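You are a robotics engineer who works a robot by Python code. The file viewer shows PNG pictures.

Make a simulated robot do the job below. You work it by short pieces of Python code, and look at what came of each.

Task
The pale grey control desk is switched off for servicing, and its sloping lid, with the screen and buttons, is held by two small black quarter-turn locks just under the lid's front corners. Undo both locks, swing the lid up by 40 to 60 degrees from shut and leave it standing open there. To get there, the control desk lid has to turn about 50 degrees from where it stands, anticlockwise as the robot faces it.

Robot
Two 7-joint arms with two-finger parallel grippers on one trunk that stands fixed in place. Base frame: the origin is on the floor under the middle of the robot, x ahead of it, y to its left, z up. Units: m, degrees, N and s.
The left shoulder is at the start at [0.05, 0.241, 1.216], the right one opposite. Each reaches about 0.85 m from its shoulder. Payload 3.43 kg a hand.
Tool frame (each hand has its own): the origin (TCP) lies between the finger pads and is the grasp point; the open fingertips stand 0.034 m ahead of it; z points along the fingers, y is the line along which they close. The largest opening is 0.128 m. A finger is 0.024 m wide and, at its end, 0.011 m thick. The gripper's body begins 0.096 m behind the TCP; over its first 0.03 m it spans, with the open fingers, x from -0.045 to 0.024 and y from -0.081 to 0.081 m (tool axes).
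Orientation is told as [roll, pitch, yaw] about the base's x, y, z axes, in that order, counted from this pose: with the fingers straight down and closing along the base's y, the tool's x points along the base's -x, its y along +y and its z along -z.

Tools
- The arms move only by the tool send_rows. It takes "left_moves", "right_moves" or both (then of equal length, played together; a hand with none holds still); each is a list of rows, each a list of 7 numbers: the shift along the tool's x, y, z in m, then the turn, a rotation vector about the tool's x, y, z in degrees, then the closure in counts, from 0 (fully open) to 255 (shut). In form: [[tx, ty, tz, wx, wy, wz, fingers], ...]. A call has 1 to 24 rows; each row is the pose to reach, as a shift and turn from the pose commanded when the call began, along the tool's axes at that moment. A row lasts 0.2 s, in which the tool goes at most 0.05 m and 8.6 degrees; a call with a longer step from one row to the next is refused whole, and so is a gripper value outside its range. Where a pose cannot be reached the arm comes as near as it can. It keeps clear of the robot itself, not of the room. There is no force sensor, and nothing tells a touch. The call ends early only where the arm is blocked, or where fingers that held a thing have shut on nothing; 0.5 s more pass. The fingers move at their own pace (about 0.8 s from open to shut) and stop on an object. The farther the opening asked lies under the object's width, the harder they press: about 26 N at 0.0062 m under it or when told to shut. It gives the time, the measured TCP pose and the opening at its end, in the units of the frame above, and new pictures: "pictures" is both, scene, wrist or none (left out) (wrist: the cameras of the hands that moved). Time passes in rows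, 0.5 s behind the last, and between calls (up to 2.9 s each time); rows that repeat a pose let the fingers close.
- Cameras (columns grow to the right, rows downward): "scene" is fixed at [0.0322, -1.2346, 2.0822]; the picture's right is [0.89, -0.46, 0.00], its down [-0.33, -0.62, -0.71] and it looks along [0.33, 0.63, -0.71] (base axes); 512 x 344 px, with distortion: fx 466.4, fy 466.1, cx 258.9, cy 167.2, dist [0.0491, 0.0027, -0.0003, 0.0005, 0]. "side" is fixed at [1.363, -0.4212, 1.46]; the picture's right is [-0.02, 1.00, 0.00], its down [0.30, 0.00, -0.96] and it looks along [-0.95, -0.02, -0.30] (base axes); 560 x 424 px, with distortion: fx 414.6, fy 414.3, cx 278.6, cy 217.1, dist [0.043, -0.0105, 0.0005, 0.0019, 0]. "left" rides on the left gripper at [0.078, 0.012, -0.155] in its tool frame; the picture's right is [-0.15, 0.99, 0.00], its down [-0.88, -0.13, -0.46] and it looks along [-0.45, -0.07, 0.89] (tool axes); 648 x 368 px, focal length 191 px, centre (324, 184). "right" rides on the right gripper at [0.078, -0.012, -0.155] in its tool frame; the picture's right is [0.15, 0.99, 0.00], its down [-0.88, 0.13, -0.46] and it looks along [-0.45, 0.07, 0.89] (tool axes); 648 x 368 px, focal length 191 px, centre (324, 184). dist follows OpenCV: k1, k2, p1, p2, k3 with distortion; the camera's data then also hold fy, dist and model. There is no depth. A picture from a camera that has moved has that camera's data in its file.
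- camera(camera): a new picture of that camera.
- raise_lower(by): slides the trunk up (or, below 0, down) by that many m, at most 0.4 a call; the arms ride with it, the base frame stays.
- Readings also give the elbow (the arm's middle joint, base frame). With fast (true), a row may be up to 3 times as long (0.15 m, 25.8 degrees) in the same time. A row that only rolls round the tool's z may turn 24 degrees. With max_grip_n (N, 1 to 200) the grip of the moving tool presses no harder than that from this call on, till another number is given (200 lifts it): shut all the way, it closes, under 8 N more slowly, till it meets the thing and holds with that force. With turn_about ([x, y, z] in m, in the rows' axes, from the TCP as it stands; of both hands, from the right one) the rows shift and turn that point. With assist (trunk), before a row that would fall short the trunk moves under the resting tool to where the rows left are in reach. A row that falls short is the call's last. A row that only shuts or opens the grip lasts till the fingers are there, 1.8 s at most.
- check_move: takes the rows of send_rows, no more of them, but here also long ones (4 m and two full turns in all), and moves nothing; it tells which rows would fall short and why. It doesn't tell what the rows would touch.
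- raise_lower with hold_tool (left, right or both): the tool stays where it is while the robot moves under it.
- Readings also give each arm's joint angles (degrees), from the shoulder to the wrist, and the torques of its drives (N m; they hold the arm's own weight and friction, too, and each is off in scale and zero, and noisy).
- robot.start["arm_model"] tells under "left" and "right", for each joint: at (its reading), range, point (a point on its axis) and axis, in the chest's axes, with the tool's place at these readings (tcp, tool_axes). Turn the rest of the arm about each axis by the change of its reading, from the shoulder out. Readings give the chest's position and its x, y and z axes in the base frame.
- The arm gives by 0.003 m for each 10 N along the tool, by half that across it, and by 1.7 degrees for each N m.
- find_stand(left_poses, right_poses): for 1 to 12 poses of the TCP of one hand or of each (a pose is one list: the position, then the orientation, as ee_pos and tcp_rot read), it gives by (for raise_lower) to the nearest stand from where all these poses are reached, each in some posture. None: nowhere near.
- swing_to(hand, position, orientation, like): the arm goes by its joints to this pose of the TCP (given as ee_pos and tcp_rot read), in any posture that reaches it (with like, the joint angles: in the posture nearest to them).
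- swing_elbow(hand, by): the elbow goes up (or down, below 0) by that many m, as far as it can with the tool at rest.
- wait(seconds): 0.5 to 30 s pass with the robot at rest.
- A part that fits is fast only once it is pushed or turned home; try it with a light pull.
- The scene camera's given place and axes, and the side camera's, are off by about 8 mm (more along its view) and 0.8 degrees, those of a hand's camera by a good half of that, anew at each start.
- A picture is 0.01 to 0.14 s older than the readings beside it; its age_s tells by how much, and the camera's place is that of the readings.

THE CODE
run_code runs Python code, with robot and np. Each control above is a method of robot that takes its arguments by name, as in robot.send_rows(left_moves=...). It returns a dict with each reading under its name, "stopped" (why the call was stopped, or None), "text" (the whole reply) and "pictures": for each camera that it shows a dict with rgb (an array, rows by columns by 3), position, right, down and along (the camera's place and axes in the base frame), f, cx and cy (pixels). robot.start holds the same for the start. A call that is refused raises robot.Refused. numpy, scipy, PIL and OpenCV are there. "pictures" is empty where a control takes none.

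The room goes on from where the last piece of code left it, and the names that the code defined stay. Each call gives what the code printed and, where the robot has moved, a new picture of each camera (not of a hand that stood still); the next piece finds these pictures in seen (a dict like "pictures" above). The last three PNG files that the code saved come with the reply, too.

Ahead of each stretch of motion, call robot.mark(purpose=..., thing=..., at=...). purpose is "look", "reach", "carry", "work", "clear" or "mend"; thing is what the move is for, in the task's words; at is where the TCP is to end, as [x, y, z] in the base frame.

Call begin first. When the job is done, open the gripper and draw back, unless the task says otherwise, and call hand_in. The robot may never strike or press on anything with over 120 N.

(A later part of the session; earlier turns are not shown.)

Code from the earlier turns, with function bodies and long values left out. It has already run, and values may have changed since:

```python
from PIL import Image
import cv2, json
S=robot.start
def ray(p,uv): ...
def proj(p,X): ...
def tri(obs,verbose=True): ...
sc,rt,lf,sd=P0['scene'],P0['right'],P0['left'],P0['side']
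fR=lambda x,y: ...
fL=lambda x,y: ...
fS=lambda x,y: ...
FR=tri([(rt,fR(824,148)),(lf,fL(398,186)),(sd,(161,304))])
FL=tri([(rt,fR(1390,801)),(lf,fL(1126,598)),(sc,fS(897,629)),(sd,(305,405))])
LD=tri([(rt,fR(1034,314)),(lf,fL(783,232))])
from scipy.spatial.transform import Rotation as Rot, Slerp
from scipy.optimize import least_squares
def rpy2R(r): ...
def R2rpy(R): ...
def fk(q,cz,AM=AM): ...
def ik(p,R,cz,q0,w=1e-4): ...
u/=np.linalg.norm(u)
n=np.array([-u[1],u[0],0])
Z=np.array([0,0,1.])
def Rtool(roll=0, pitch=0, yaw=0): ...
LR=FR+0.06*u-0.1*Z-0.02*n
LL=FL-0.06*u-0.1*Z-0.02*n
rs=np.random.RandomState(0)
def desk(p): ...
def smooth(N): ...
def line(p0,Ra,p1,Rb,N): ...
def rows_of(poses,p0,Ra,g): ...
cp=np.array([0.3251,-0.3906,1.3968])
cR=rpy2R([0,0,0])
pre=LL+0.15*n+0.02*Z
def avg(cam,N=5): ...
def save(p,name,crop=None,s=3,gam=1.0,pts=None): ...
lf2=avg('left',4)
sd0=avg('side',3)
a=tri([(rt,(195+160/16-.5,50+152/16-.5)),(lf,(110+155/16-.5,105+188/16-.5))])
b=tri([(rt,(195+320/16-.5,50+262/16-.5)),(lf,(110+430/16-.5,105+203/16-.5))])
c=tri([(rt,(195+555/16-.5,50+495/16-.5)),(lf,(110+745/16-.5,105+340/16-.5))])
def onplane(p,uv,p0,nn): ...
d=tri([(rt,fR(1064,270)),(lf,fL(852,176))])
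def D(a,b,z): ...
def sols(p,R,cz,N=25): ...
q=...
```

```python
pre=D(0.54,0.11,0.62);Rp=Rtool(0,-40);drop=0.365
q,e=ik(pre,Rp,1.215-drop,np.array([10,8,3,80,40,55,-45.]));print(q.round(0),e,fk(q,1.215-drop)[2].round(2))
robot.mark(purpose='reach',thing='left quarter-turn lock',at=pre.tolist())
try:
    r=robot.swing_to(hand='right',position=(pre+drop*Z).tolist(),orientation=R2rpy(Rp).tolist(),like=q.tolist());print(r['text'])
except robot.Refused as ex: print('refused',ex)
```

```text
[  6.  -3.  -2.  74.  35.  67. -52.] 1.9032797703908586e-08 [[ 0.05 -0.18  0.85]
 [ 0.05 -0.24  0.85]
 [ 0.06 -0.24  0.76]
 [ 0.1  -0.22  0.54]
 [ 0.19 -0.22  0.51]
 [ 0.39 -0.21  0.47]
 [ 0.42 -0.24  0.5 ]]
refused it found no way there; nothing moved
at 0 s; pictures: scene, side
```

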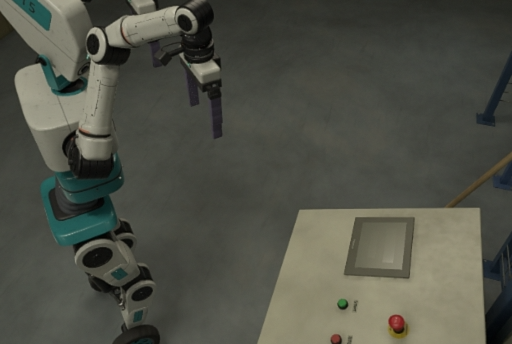

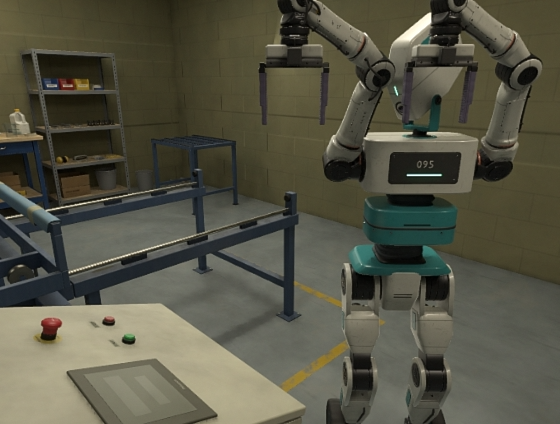

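```python
qs=np.array(S['right_joint angles'],float);qg=q.copy()
def dev(qs,qg,cz=1.215):
    P=np.array([fk(qs+(qg-qs)*s,cz)[0] for s in np.linspace(0,1,15)])
    d=P[-1]-P[0];t=np.clip((P-P[0])@d/(d@d),0,1)
    return np.linalg.norm(P-P[0]-t[:,None]*d,axis=1).max(),P
print(dev(qs,qg))
for uu in [0.54,0.06]:
    for qq in sols(D(uu,0.11,0.62),Rp,0.85,12): print(uu,qq.round(0),round(dev(qs,qq)[0],3))
poses=[fk(qs+(qg-qs)*s,1.215)[:2] for s in np.linspace(0,1,25)[1:]]
print(robot.check_move(right_moves=rows_of(poses,cp,cR,0)))
```

```text
(np.float64(0.17889178576342893), array([[ 0.32512237, -0.39054084,  1.39623066],
       [ 0.33638023, -0.42862475,  1.36137759],
       [ 0.33939117, -0.46383403,  1.33169837],
       [ 0.33740538, -0.49494111,  1.30938939],
       [ 0.33432058, -0.52075083,  1.29522909],
       [ 0.33411688, -0.54014823,  1.28837422],
       [ 0.34022596, -0.55214588,  1.28637564],
       [ 0.35491938, -0.55592883,  1.28543456],
       [ 0.37880729, -0.55089527,  1.28088698],
       [ 0.41053192, -0.53669107,  1.26786978],
       [ 0.44672051, -0.51323671,  1.2420908 ],
       [ 0.48223161, -0.48074513,  1.20060246],
       [ 0.51068932, -0.43972952,  1.14246847],
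       [ 0.5252592 , -0.3910005 ,  1.06921773],
       [ 0.51958048, -0.33565223,  0.98500001]]))
0.54 [  26.   29.  -64.   74.  -88. -102.  111.] 0.391
0.54 [  13.   19.  -35.   74. -110.  -86.  114.] 0.37
0.54 [  12.   17.  -32.   74. -113.  -84.  114.] 0.368
0.54 [ 33.  32. -75.  74. 100. 109. -68.] 0.161
0.54 [ 16.  22. -43.  74.  76.  90. -68.] 0.184
0.54 [ 12.  17. -32.  74.  67.  84. -65.] 0.188
0.54 [ 10. -23.  28.  74.  -3.  61. -29.] 0.143
0.06 [ -50.   67.  -20.   80.  -74. -115.  167.] 0.378
0.06 [ -47.   30.   26.   80. -121.  -77.  172.] 0.324
0.06 [  -0.   -0.   89.   80.  144.  -65. -130.] 0.345
0.06 [-49.  36.  20.  80.  67.  82. -11.] 0.093
0.06 [-43.  25.  32.  80.  51.  72.  -4.] 0.08
0.06 [-37.  17.  42.  80.  36.  65.   4.] 0.081
0.06 [-24.   7.  59.  80.   9.  58.  21.] 0.076
0.06 [-22.   6.  61.  80.   4.  58.  24.] 0.075
0.06 [-14.   2.  72.  80. -12.  59.  35.] 0.069
0.06 [ 14.   2. 106.  80. -57.  76.  61.] 0.046
{'stopped': None, 'text': 'right hand would fall short: row 20 (row 20: joint 6 at its end (1 is at the shoulder); short by 0.04 m and 320.0 degrees; another posture of the arm reaches the last pose; with assist the robot looks for a place from which the rows are in reach)', 'right hand would fall short': 'row 20 (row 20: joint 6 at its end (1 is at the shoulder); short by 0.04 m and 320.0 degrees; another posture of the arm reaches the last pose; with assist the robot looks for a place from which the rows are in reach)', 'pictures': {}}
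at 0 s; pictures: scene, side
```

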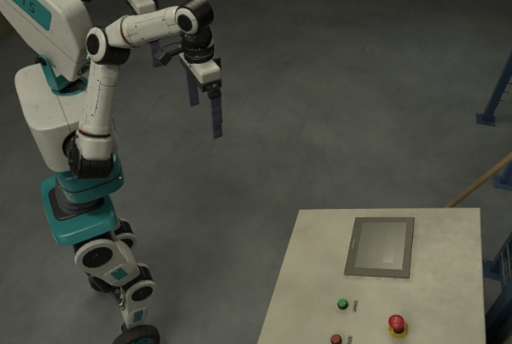

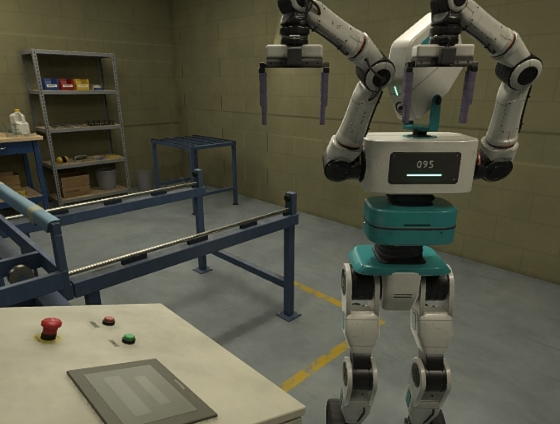

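```python
pre=D(0.06,0.11,0.62)
q,e=ik(pre,Rp,1.215-drop,np.array([-41,23,35,80,46,70,0.]));print(q.round(0),e)
robot.mark(purpose='reach',thing='right quarter-turn lock',at=pre.tolist())
try:
    r=robot.swing_to(hand='right',position=(pre+drop*Z).tolist(),orientation=R2rpy(Rp).tolist(),like=q.tolist());print(r['text'])
except robot.Refused as ex: print('refused',ex)
```

```text
[-41.  22.  35.  80.  46.  69.  -2.] 6.847158365101066e-09
refused it found no way there; nothing moved
at 0 s; pictures: scene, side
```

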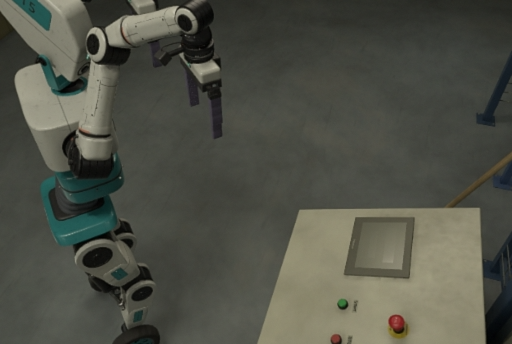

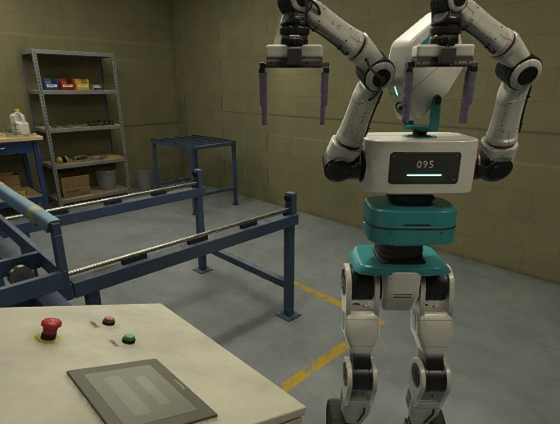

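```python
qg=q.copy()
def steps(poses,p0,Ra):
    P=[(p0,Ra)]+list(poses)
    return max(np.linalg.norm(P[i+1][0]-P[i][0]) for i in range(len(poses))),max(np.degrees(Rot.from_matrix(P[i][1].T@P[i+1][1]).magnitude()) for i in range(len(poses)))
pa=line(cp,cR,pre+drop*Z,Rp,22)
print(steps(pa,cp,cR),robot.check_move(right_moves=rows_of(pa,cp,cR,0))['text'])
pb=[fk(qs+(qg-qs)*s,1.215)[:2] for s in smooth(24)]
print(steps(pb,cp,cR),robot.check_move(right_moves=rows_of(pb,cp,cR,0))['text'])
print(np.round(rows_of(pb,cp,cR,0),2))
```

```text
(np.float64(0.0274708317958272), np.float64(7.049390644875895)) right hand would fall short: row 3, 4, 5, 6, 7, 8, 9, 10, 11, 12, 13, 14, 15, 16, 17, 18, 19, 20, 21, 22 (row 3: the arm would meet the robot's body; short by 0.021 m and 5.0 degrees; another posture of the arm reaches the last pose; with assist the robot looks for a place from which the rows are in reach)
(np.float64(0.0521812071229403), np.float64(14.186771947192328)) right hand would fall short: row 19, 20, 21, 22, 23, 24 (row 19: joint 1, 6 at its end (1 is at the shoulder); short by 0.003 m and 68.0 degrees; another posture of the arm reaches the last pose; with assist the robot looks for a place from which the rows are in reach)
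[[-0.0000e+00 -0.0000e+00  1.0000e-02  1.2000e-01  1.2300e+00 -3.9000e-01
   0.0000e+00]
 [-1.0000e-02 -2.0000e-02  3.0000e-02  4.8000e-01  4.7000e+00 -1.5300e+00
   0.0000e+00]
 [-2.0000e-02 -4.0000e-02  7.0000e-02  1.0900e+00  1.0650e+01 -3.4700e+00
   0.0000e+00]
 [-3.0000e-02 -6.0000e-02  1.1000e-01  1.7800e+00  1.8050e+01 -5.9000e+00
   0.0000e+00]
 [-3.0000e-02 -9.0000e-02  1.6000e-01  2.3700e+00  2.5780e+01 -8.4800e+00
   0.0000e+00]
 [-2.0000e-02 -1.1000e-01  2.0000e-01  2.8200e+00  3.3860e+01 -1.1230e+01
   0.0000e+00]
 [-0.0000e+00 -1.3000e-01  2.3000e-01  3.0400e+00  4.2300e+01 -1.4170e+01
   0.0000e+00]
 [ 2.0000e-02 -1.6000e-01  2.6000e-01  2.9700e+00  5.1110e+01 -1.7310e+01
   0.0000e+00]
 [ 4.0000e-02 -1.8000e-01  2.8000e-01  2.5300e+00  6.0300e+01 -2.0650e+01
   0.0000e+00]
 [ 7.0000e-02 -2.0000e-01  3.0000e-01  1.6200e+00  6.9850e+01 -2.4140e+01
   0.0000e+00]
 [ 9.0000e-02 -2.2000e-01  3.1000e-01  1.8000e-01  7.9760e+01 -2.7760e+01
   0.0000e+00]
 [ 1.1000e-01 -2.3000e-01  3.1000e-01 -1.9000e+00  9.0010e+01 -3.1450e+01
   0.0000e+00]
 [ 1.3000e-01 -2.5000e-01  3.1000e-01 -4.7000e+00  1.0058e+02 -3.5130e+01
   0.0000e+00]
 [ 1.4000e-01 -2.6000e-01  3.1000e-01 -8.3000e+00  1.1143e+02 -3.8710e+01
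   0.0000e+00]
 [ 1.5000e-01 -2.7000e-01  3.1000e-01 -1.2790e+01  1.2252e+02 -4.2080e+01
   0.0000e+00]
 [ 1.5000e-01 -2.8000e-01  3.0000e-01 -1.8270e+01  1.3381e+02 -4.5100e+01
   0.0000e+00]
 [ 1.5000e-01 -2.9000e-01  3.1000e-01 -2.4820e+01  1.4524e+02 -4.7600e+01
   0.0000e+00]
 [ 1.5000e-01 -2.9000e-01  3.1000e-01 -3.2530e+01  1.5674e+02 -4.9360e+01
   0.0000e+00]
 [ 1.4000e-01 -3.0000e-01  3.2000e-01  4.1340e+01 -1.6752e+02  4.9920e+01
   0.0000e+00]
 [ 1.4000e-01 -3.0000e-01  3.4000e-01  4.4680e+01 -1.5474e+02  4.2720e+01
   0.0000e+00]
 [ 1.3000e-01 -3.0000e-01  3.6000e-01  4.7330e+01 -1.4179e+02  3.5160e+01
   0.0000e+00]
 [ 1.4000e-01 -2.9000e-01  3.9000e-01  4.8970e+01 -1.3089e+02  2.8620e+01
   0.0000e+00]
 [ 1.4000e-01 -2.9000e-01  4.1000e-01  4.9690e+01 -1.2430e+02  2.4610e+01
   0.0000e+00]
 [ 1.4000e-01 -2.9000e-01  4.1000e-01  4.9890e+01 -1.2210e+02  2.3260e+01
   0.0000e+00]]
at 0 s; pictures: scene, side
```

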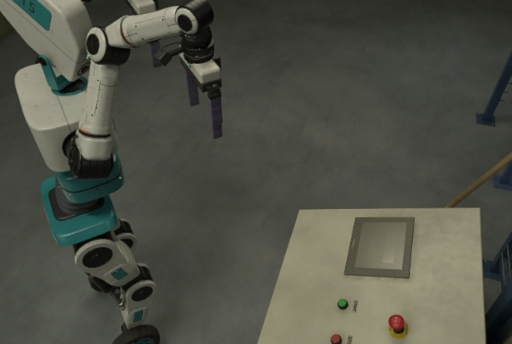

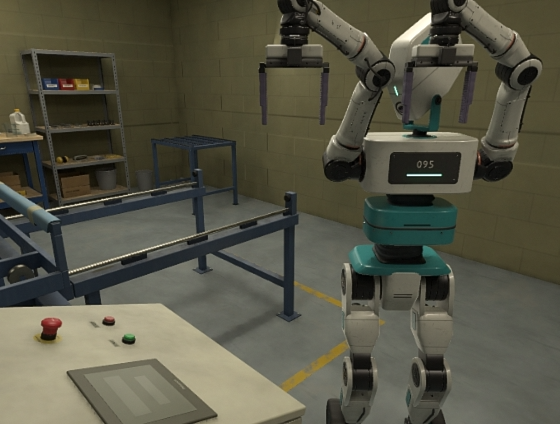

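```python
def optpath(qs,pg,Rg,qg0,cz,N=16,q6min=28):
    ss=np.linspace(0,1,N+1)
    def Q(x,s):
        s=np.atleast_1d(s)[:,None];qg=x[14:]
        return qs+(qg-qs)*s+4*s*(1-s)*x[:7]+10*s*(1-s)*(1-2*s)*x[7:14]
    def f(x):
        qq=Q(x,ss);F=[fk(a,cz) for a in qq];r=[]
        for i in range(N):
            r+=list((F[i+1][0]-F[i][0])/0.05)+list(Rot.from_matrix(F[i][1].T@F[i+1][1]).as_rotvec(degrees=True)/8.6)+list((qq[i+1]-qq[i])/25)
        r+=list(np.minimum(qq[:,5]-q6min,0)/2)+list(np.minimum(qq[:,1]-np.minimum(-16.6+150*ss,12),0)/5)+list(np.maximum(qq[:,3]-125,0)/4)+list(np.maximum(qq[:,4]-140,0)/4)+list(np.maximum(qq[:,6]-145,0)/4)
        r+=list((F[-1][0]-pg)*1000)+list(Rot.from_matrix(F[-1][1].T@Rg).as_rotvec(degrees=True)*3)
        return np.array(r)
    x0=np.r_[np.zeros(14),qg0];x0[5]=-50
    x=least_squares(f,x0,max_nfev=25).x
    return lambda s:Q(x,s)
def resample(fun,N,M=200):
    ss=np.linspace(0,1,M);P=[fun(s) for s in ss]
    d=[0]+[np.hypot(np.linalg.norm(P[i+1][0]-P[i][0])/.05*.7,np.degrees(Rot.from_matrix(P[i][1].T@P[i+1][1]).magnitude())/8.6) for i in range(M-1)]
    c=np.cumsum(d);c/=c[-1]
    return [fun(np.interp(t,c,ss)) for t in smooth(N)]
paths={}
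for uu,q0 in [(0.06,[-41,23,35,80,46,70,0.]),(0.54,[12,17,-32,74,67,84,-65])]:
    Qf=optpath(qs,D(uu,0.11,0.62+drop),Rp,np.array(q0),1.2154)
    for s in np.linspace(0,1,9): 
        a=Qf(s)[0];F=fk(a,1.2154);print(a.round(0),desk(F[0]).round(2),F[1][:,2].round(2))
    pp=resample(lambda s:fk(Qf(s)[0],1.2154)[:2],24);paths[uu]=pp
    print(steps(pp,cp,cR),robot.check_move(right_moves=rows_of(pp,cp,cR,0))['text'])
```

```text
[156. -17. 106.  70.  31. 115. 122.] [0.36 0.21 1.4 ] [-0.  0. -1.]
[137.   3.  97.  56.  21. 128. 100.] [0.28 0.17 1.34] [-0.45  0.16 -0.88]
[115.  14.  89.  48.  15. 132.  80.] [0.23 0.14 1.27] [-0.78  0.24 -0.57]
[ 91.  19.  81.  45.  12. 130.  62.] [0.19 0.14 1.22] [-0.96  0.23 -0.16]
[ 66.  19.  74.  47.  11. 123.  46.] [0.16 0.13 1.17] [-0.94  0.14  0.3 ]
[ 41.  17.  68.  53.  12. 111.  32.] [0.13 0.12 1.13] [-0.71 -0.02  0.7 ]
[16. 14. 61. 61. 15. 96. 21.] [0.11 0.12 1.08] [-0.3  -0.22  0.93]
[-9. 12. 55. 71. 19. 79. 14.] [0.08 0.11 1.04] [ 0.16 -0.4   0.9 ]
[-31.  12.  50.  80.  23.  61.  11.] [0.06 0.11 0.99] [ 0.55 -0.54  0.64]
(np.float64(0.03765294936395297), np.float64(11.012078219594773)) right hand would fall short: row 3, 4, 5, 6, 7, 8, 9, 10, 11, 12, 13, 14, 15, 16, 17, 18, 19, 20, 21, 22, 23, 24 (row 3: joint 6 at its end (1 is at the shoulder); short by 0.013 m and 4.0 degrees; another posture of the arm reaches the last pose; with assist the robot looks for a place from which the rows are in reach)
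[156. -17. 106.  70.  31. 115. 122.] [0.36 0.21 1.4 ] [-0.  0. -1.]
[129.   2.  84.  49.  33. 137.  93.] [0.32 0.17 1.35] [-0.45  0.17 -0.88]
[105.  13.  62.  35.  34. 148.  65.] [0.31 0.15 1.3 ] [-0.81  0.2  -0.55]
[ 84.  17.  41.  29.  33. 151.  38.] [0.32 0.13 1.24] [-0.98  0.14 -0.12]
[ 64.  18.  22.  30.  33. 146.  13.] [0.34 0.12 1.19] [-0.94  0.02  0.33]
[ 47.  15.   5.  35.  34. 134. -10.] [0.38 0.12 1.14] [-0.7  -0.15  0.7 ]
[ 33.  13.  -9.  45.  38. 119. -31.] [0.44 0.12 1.1 ] [-0.31 -0.32  0.9 ]
[ 20.  12. -19.  58.  47. 100. -49.] [0.5  0.11 1.04] [ 0.14 -0.47  0.87]
[ 10.  14. -26.  73.  62.  80. -64.] [0.54 0.11 0.99] [ 0.55 -0.54  0.64]
(np.float64(0.029216942056368995), np.float64(10.952386002174233)) right hand would fall short: row 3, 4, 5, 6, 7, 8, 9, 10, 11, 12, 13, 14, 15, 16, 17, 18, 19, 20, 21, 22, 23, 24 (row 3: joint 1, 3, 6 at its end (1 is at the shoulder); short by 0.016 m and 6.0 degrees; another posture of the arm reaches the last pose; with assist the robot looks for a place from which the rows are in reach)
at 0 s; pictures: scene, side
```

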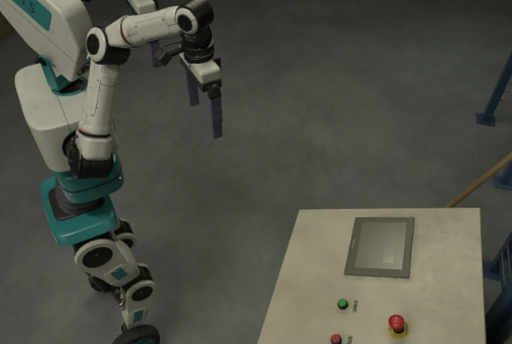

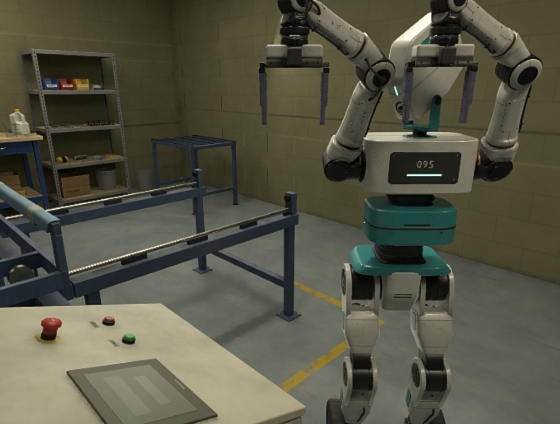

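```python
def rows_of(poses,p0,Ra,g):
    g=np.broadcast_to(g,(len(poses),));out=[];prev=np.zeros(3)
    for (p,R),gg in zip(poses,g):
        rv=Rot.from_matrix(Ra.T@R).as_rotvec(degrees=True);a=np.linalg.norm(rv)
        if a>90:
            alt=rv*(a-360)/a
            if np.linalg.norm(alt-prev)<np.linalg.norm(rv-prev): rv=alt
        prev=rv;out.append(list(map(float,np.r_[Ra.T@(p-p0),rv,gg])))
    return out
def optpath(qs,pg,Rg,qg0,cz,N=16,q6min=28):
    ss=np.linspace(0,1,N+1)
    def Q(x,s):
        s=np.atleast_1d(s)[:,None];qg=x[14:]
        return qs+(qg-qs)*s+4*s*(1-s)*x[:7]+10*s*(1-s)*(1-2*s)*x[7:14]
    def f(x):
        qq=Q(x,ss);F=[fk(a,cz) for a in qq];r=[]
        for i in range(N):
            r+=list((F[i+1][0]-F[i][0])/0.05)+list(Rot.from_matrix(F[i][1].T@F[i+1][1]).as_rotvec(degrees=True)/8.6)+list((qq[i+1]-qq[i])/25)
        r+=list(np.maximum(qq[:,5]-np.maximum(115.2-100*ss,98),0)/2)+list(np.minimum(qq[:,3]-50,0)/4)+list(np.minimum(qq[:,1]-np.minimum(-16.6+150*ss,18),0)/5)
        r+=list((F[-1][0]-pg)*1000)+list(Rot.from_matrix(F[-1][1].T@Rg).as_rotvec(degrees=True)*3)
        return np.array(r)
    x0=np.r_[np.zeros(14),qg0];x0[5]=-10
    x=least_squares(f,x0,max_nfev=25).x
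    return lambda s:Q(x,s)
for uu,q0 in [(0.06,[-41,23,35,80,46,70,0.]),(0.54,[12,17,-32,74,67,84,-65])]:
    Qf=optpath(qs,D(uu,0.11,0.62+drop),Rp,np.array(q0),1.2154)
    for s in np.linspace(0,1,9): 
        a=Qf(s)[0];F=fk(a,1.2154);print(a.round(0),desk(F[0]).round(2),F[1][:,2].round(2),desk(F[2][5]).round(2))
    pp=resample(lambda s:fk(Qf(s)[0],1.2154)[:2],24);paths[uu]=pp
    print(steps(pp,cp,cR),robot.check_move(right_moves=rows_of(pp,cp,cR,0))['text'])
```

```text
[156. -17. 106.  70.  31. 115. 122.] [0.36 0.21 1.4 ] [-0.  0. -1.] [0.36 0.21 1.63]
[145.   3. 109.  70.  12. 102. 104.] [0.23 0.14 1.28] [-0.36 -0.   -0.93] [0.29 0.07 1.5 ]
[126.  15. 106.  67.   4.  97.  88.] [0.13 0.12 1.2 ] [-0.71 -0.01 -0.7 ] [0.25 0.   1.37]
[102.  21.  99.  62.   2.  95.  72.] [0.06 0.13 1.17] [-0.95 -0.02 -0.31] [ 0.22 -0.03  1.24]
[74. 22. 90. 58.  6. 96. 58.] [0.04 0.12 1.16] [-0.98 -0.07  0.18] [ 0.21 -0.03  1.12]
[44. 21. 78. 56. 13. 96. 44.] [0.04 0.11 1.13] [-0.77 -0.15  0.61] [0.19 0.01 0.99]
[14. 19. 65. 58. 22. 93. 30.] [0.04 0.12 1.08] [-0.38 -0.28  0.88] [0.15 0.1  0.87]
[-14.  17.  52.  65.  31.  83.  17.] [0.03 0.12 1.03] [ 0.09 -0.44  0.9 ] [0.09 0.21 0.82]
[-37.  18.  41.  80.  37.  65.   3.] [0.06 0.11 0.99] [ 0.55 -0.54  0.64] [0.06 0.29 0.83]
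(np.float64(0.06494118511802764), np.float64(11.727462442151769)) every row is in reach
[156. -17. 106.  70.  31. 115. 122.] [0.36 0.21 1.4 ] [-0.  0. -1.] [0.36 0.21 1.63]
[133.   2.  96.  61.  23. 103.  95.] [0.23 0.09 1.3 ] [-0.37 -0.16 -0.91] [0.32 0.06 1.51]
[110.  13.  83.  55.  21.  97.  71.] [0.12 0.06 1.25] [-0.76 -0.27 -0.58] [ 0.3  -0.02  1.39]
[86. 19. 66. 51. 23. 95. 50.] [0.09 0.05 1.26] [-0.94 -0.33 -0.08] [ 0.31 -0.05  1.28]
[63. 20. 48. 50. 28. 96. 30.] [0.15 0.03 1.26] [-0.84 -0.37  0.4 ] [ 0.35 -0.05  1.16]
[43. 19. 28. 52. 36. 98.  9.] [0.24 0.01 1.2 ] [-0.57 -0.43  0.7 ] [ 0.4  -0.01  1.04]
[ 27.  18.   7.  56.  47.  98. -13.] [0.33 0.03 1.12] [-0.23 -0.52  0.82] [0.46 0.07 0.92]
[ 17.  17. -14.  63.  58.  95. -38.] [0.43 0.06 1.04] [ 0.15 -0.6   0.79] [0.51 0.18 0.85]
[ 13.  19. -36.  73.  70.  86. -66.] [0.54 0.11 0.99] [ 0.55 -0.54  0.64] [0.54 0.29 0.83]
(np.float64(0.06576722739396106), np.float64(12.645667956612336)) right hand would fall short: row 21, 22, 23, 24 (row 21: the arm would meet the robot's body; short by 0.05 m and 12.0 degrees; another posture of the arm reaches the last pose; with assist the robot looks for a place from which the rows are in reach)
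at 0 s; pictures: scene, side
```

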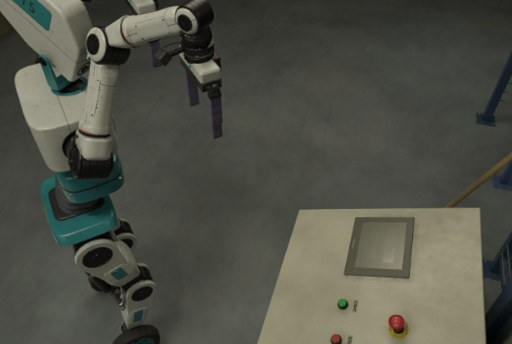

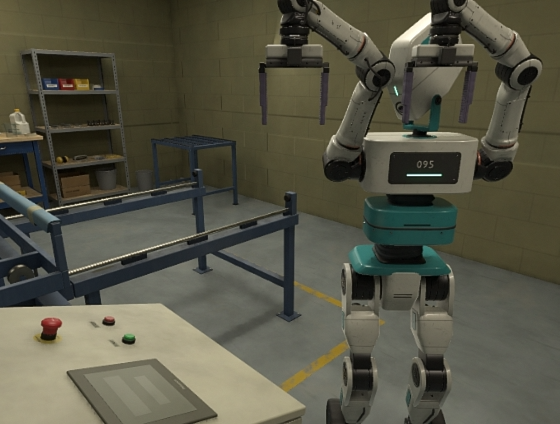

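```python
HP=np.array([[x,y,z] for x in(-.045,.03) for y in(-.1,.1) for z in(-.096,-.15)]+[[x,y,z] for x in (.06,.11) for y in(-.04,.02) for z in(-.14,-.19)]+[[x,y,-.236+z] for x,y,z in .055*np.r_[np.eye(3),-np.eye(3)]]+[[0,y,.034] for y in(-.07,.07)])
def clear(p,R):
    X=np.array([desk(p+R@h) for h in HP])
    top=0.825+np.maximum(-X[:,1],0)*0.364
    return np.hypot(np.maximum(X[:,1],0),np.maximum(X[:,2]-top,0)).min()
pp=[(p+0.035*n*np.sin(np.pi*s)**2,R) for (p,R),s in zip(paths[0.06],smooth(24)**1.6)]
cl=[round(clear(*a),3) for a in pp];print(cl)
g=np.round(155*smooth(24))
rows=rows_of(pp,cp,cR,g);ck=robot.check_move(right_moves=rows)['text'];print(ck,steps(pp,cp,cR))
if min(cl)>0.06 and ck.startswith('every'):
    robot.mark(purpose='reach',thing='right quarter-turn lock',at=pre.tolist())
    r=robot.send_rows(right_moves=rows,fast=True);print(r['text'])
    cp,cR=pp[-1]
```

```text
[np.float64(0.553), np.float64(0.529), np.float64(0.489), np.float64(0.444), np.float64(0.404), np.float64(0.37), np.float64(0.346), np.float64(0.331), np.float64(0.309), np.float64(0.279), np.float64(0.252), np.float64(0.218), np.float64(0.188), np.float64(0.155), np.float64(0.104), np.float64(0.09), np.float64(0.087), np.float64(0.061), np.float64(0.078), np.float64(0.092), np.float64(0.111), np.float64(0.13), np.float64(0.142), np.float64(0.146)]
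every row is in reach (np.float64(0.06484607183987458), np.float64(11.727462442151769))
time: 5.5
left_ee_pos: [0.301, -0.044, 1.3969]
left_tcp_rot: [0.0, 0.0, 0.0]
left_gripper_width: 0.1281
left_joint angles: [153.6, -4.7, -99.3, 52.9, -28.2, 115.1, -113.1]
left_joint torques: [8.35, 7.21, 2.08, -3.97, -0.06, 0.0, 0.07]
left_elbow: [0.1893, 0.1969, 1.4899]
right_ee_pos: [0.184, -0.6786, 0.9845]
right_tcp_rot: [-179.9, -49.9, 135.6]
right_gripper_width: 0.0501
right_joint angles: [22.0, 5.1, 116.4, 79.6, -68.2, 83.6, 64.3]
right_joint torques: [3.37, 8.52, -2.35, 7.78, 0.88, 0.16, 0.07]
right_elbow: [0.156, -0.2834, 0.9256]
right joints allow a turn about the tool's z of: [180.0, -240.0]
trunk travel left (down, up): [-0.387, 0.014]
chest position: [-0.0, -0.0006, 1.2157]
chest axes: [[1.0, 0.0, 0.0001], [0.0, 1.0, 0.0], [-0.0001, 0.0, 1.0]]
at 5 s; pictures: scene, right, side
```

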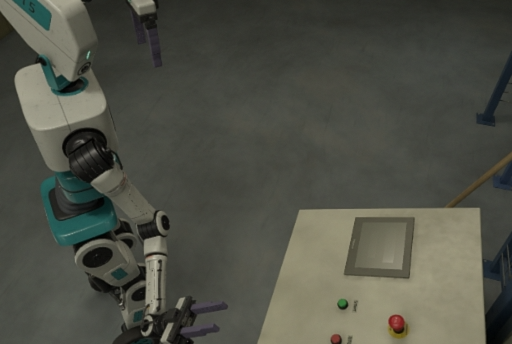

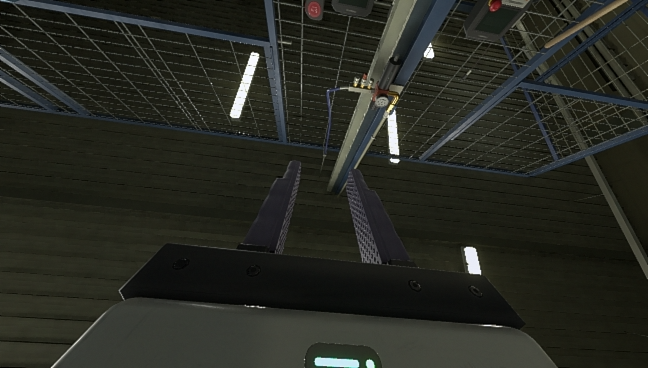

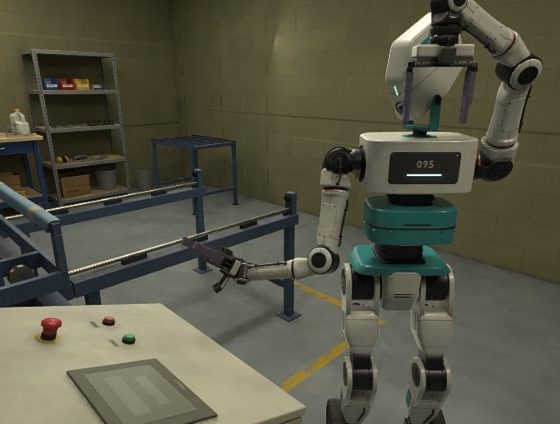

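```python
hist=[(r,dict(seen))]
robot.mark(purpose='reach',thing='right quarter-turn lock',at=pre.tolist())
r=robot.raise_lower(by=-drop);print(r['text'])
A1=avg('right',4);L1=avg('left',4)
save(A1,'a.png',None,2.5,0.7);save(L1,'b.png',(20,80,340,300),4.5,0.8)
```

```text
time: 10.4
left_ee_pos: [0.3013, -0.0434, 1.0327]
left_tcp_rot: [0.0, 0.0, 0.0]
left_gripper_width: 0.1281
left_joint angles: [153.6, -4.7, -99.4, 52.9, -28.1, 115.1, -113.1]
left_joint torques: [7.35, 7.21, 2.15, -3.91, -0.08, -0.09, 0.2]
left_elbow: [0.1895, 0.1955, 1.123]
right_ee_pos: [0.183, -0.6774, 0.6199]
right_tcp_rot: [180.0, -49.9, 135.7]
right_gripper_width: 0.0501
right_joint angles: [22.2, 5.1, 116.7, 79.8, -68.5, 83.8, 64.5]
right_joint torques: [2.52, 9.78, -1.99, 7.35, 0.92, 0.22, 0.02]
right_elbow: [0.1566, -0.2855, 0.5648]
trunk travel left (down, up): [-0.022, 0.379]
chest position: [-0.001, -0.0009, 0.8523]
chest axes: [[1.0, 0.0, 0.0], [0.0, 1.0, 0.0], [0.0, 0.0, 1.0]]
at 10 s; pictures: scene, right, left, side, a.png, b.png
```

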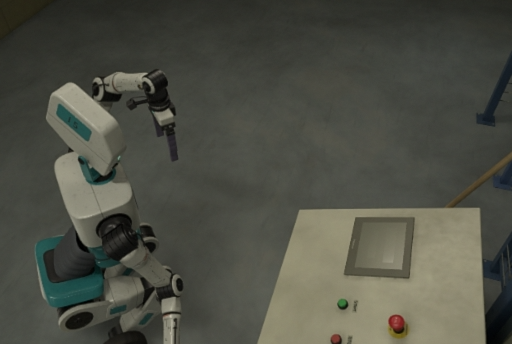

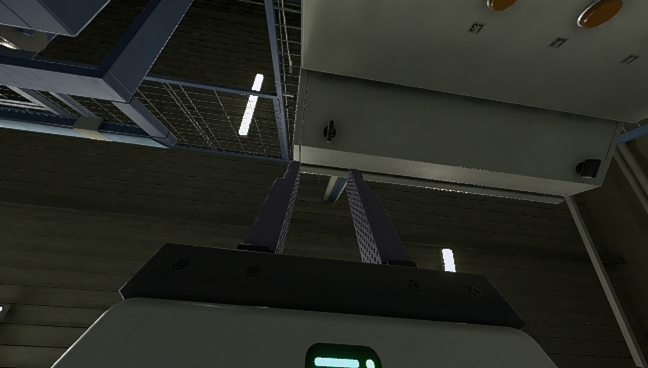

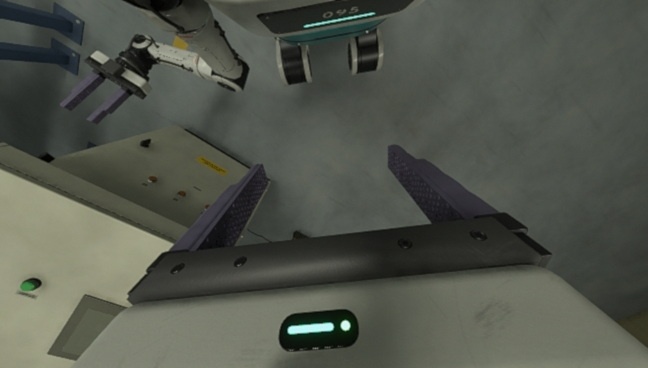

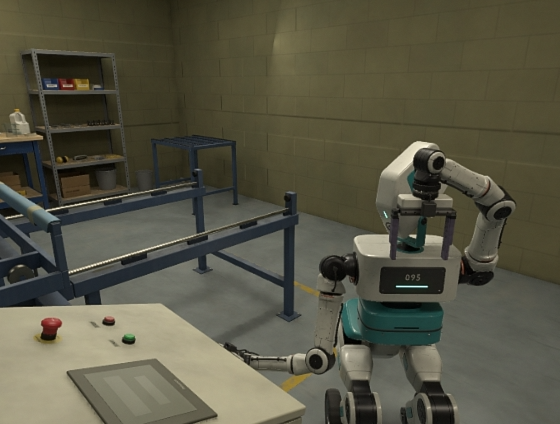

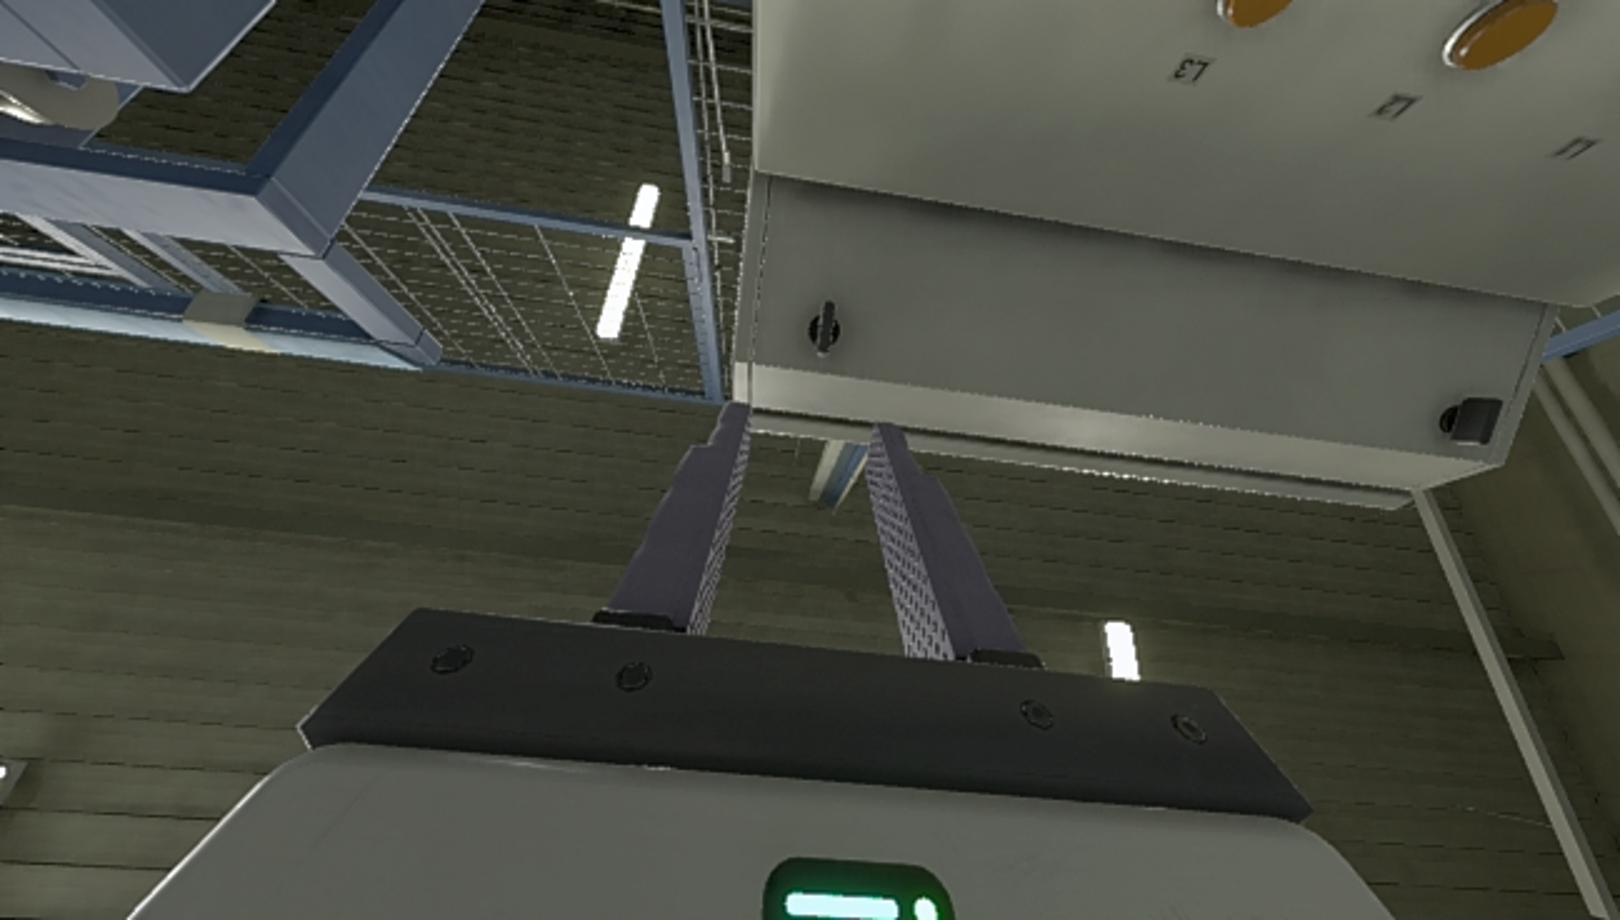

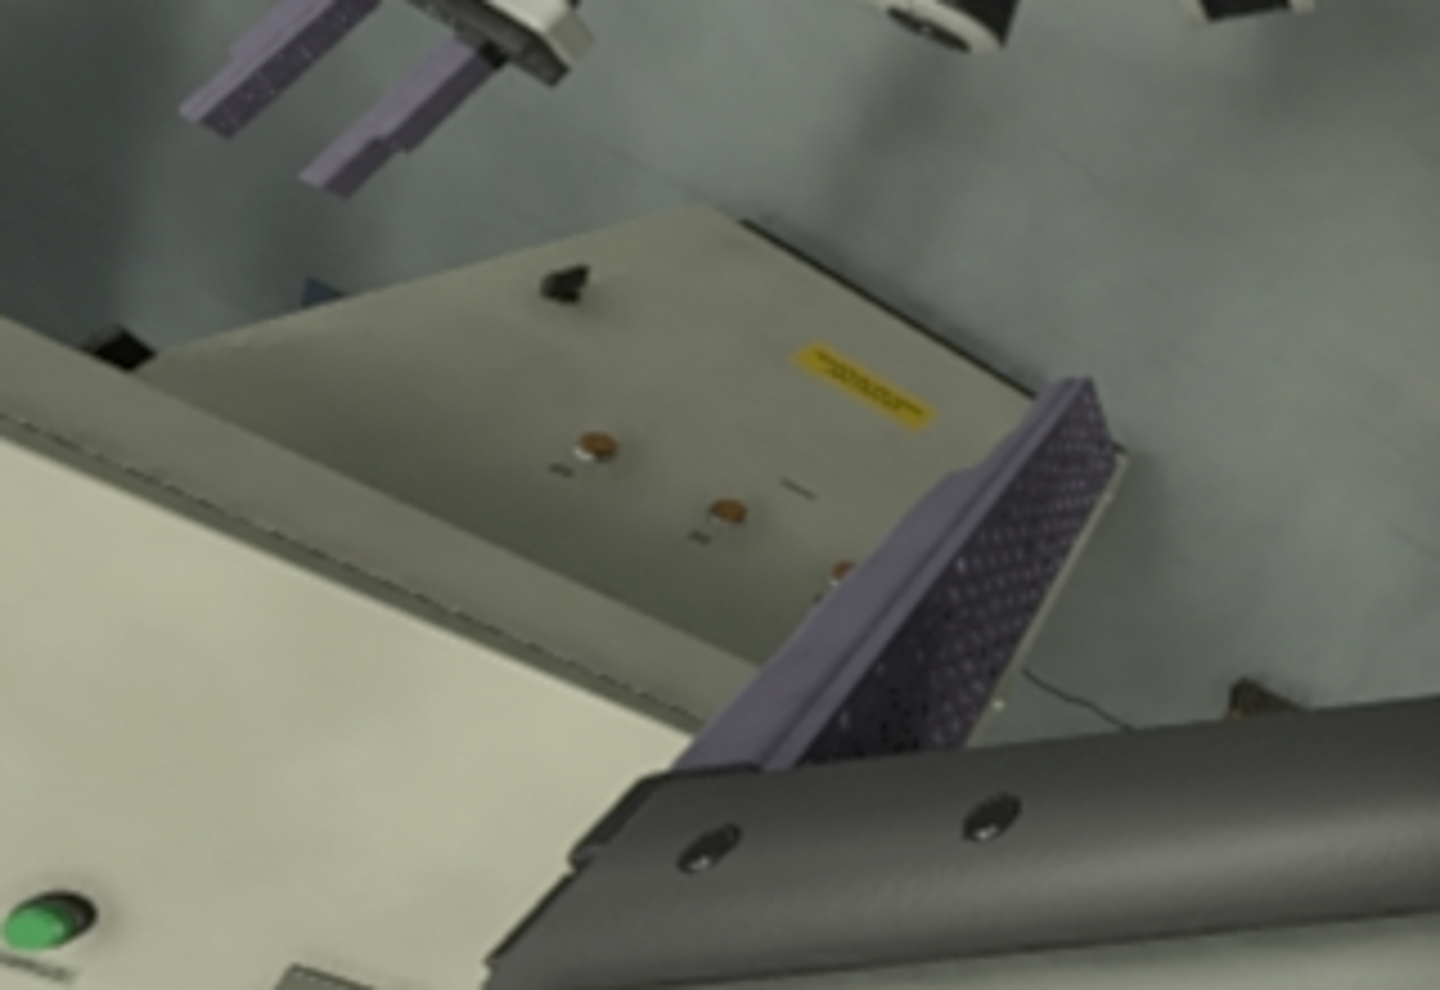

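```python
r1=r
save(A1,'a.png',(280,100,370,185),14,0.55)
save(A1,'b.png',(540,110,648,215),11,0.55)
save(L1,'c.png',(0,70,130,190),10,0.7)
```

```text
at 10 s; pictures: a.png, b.png, c.png
```

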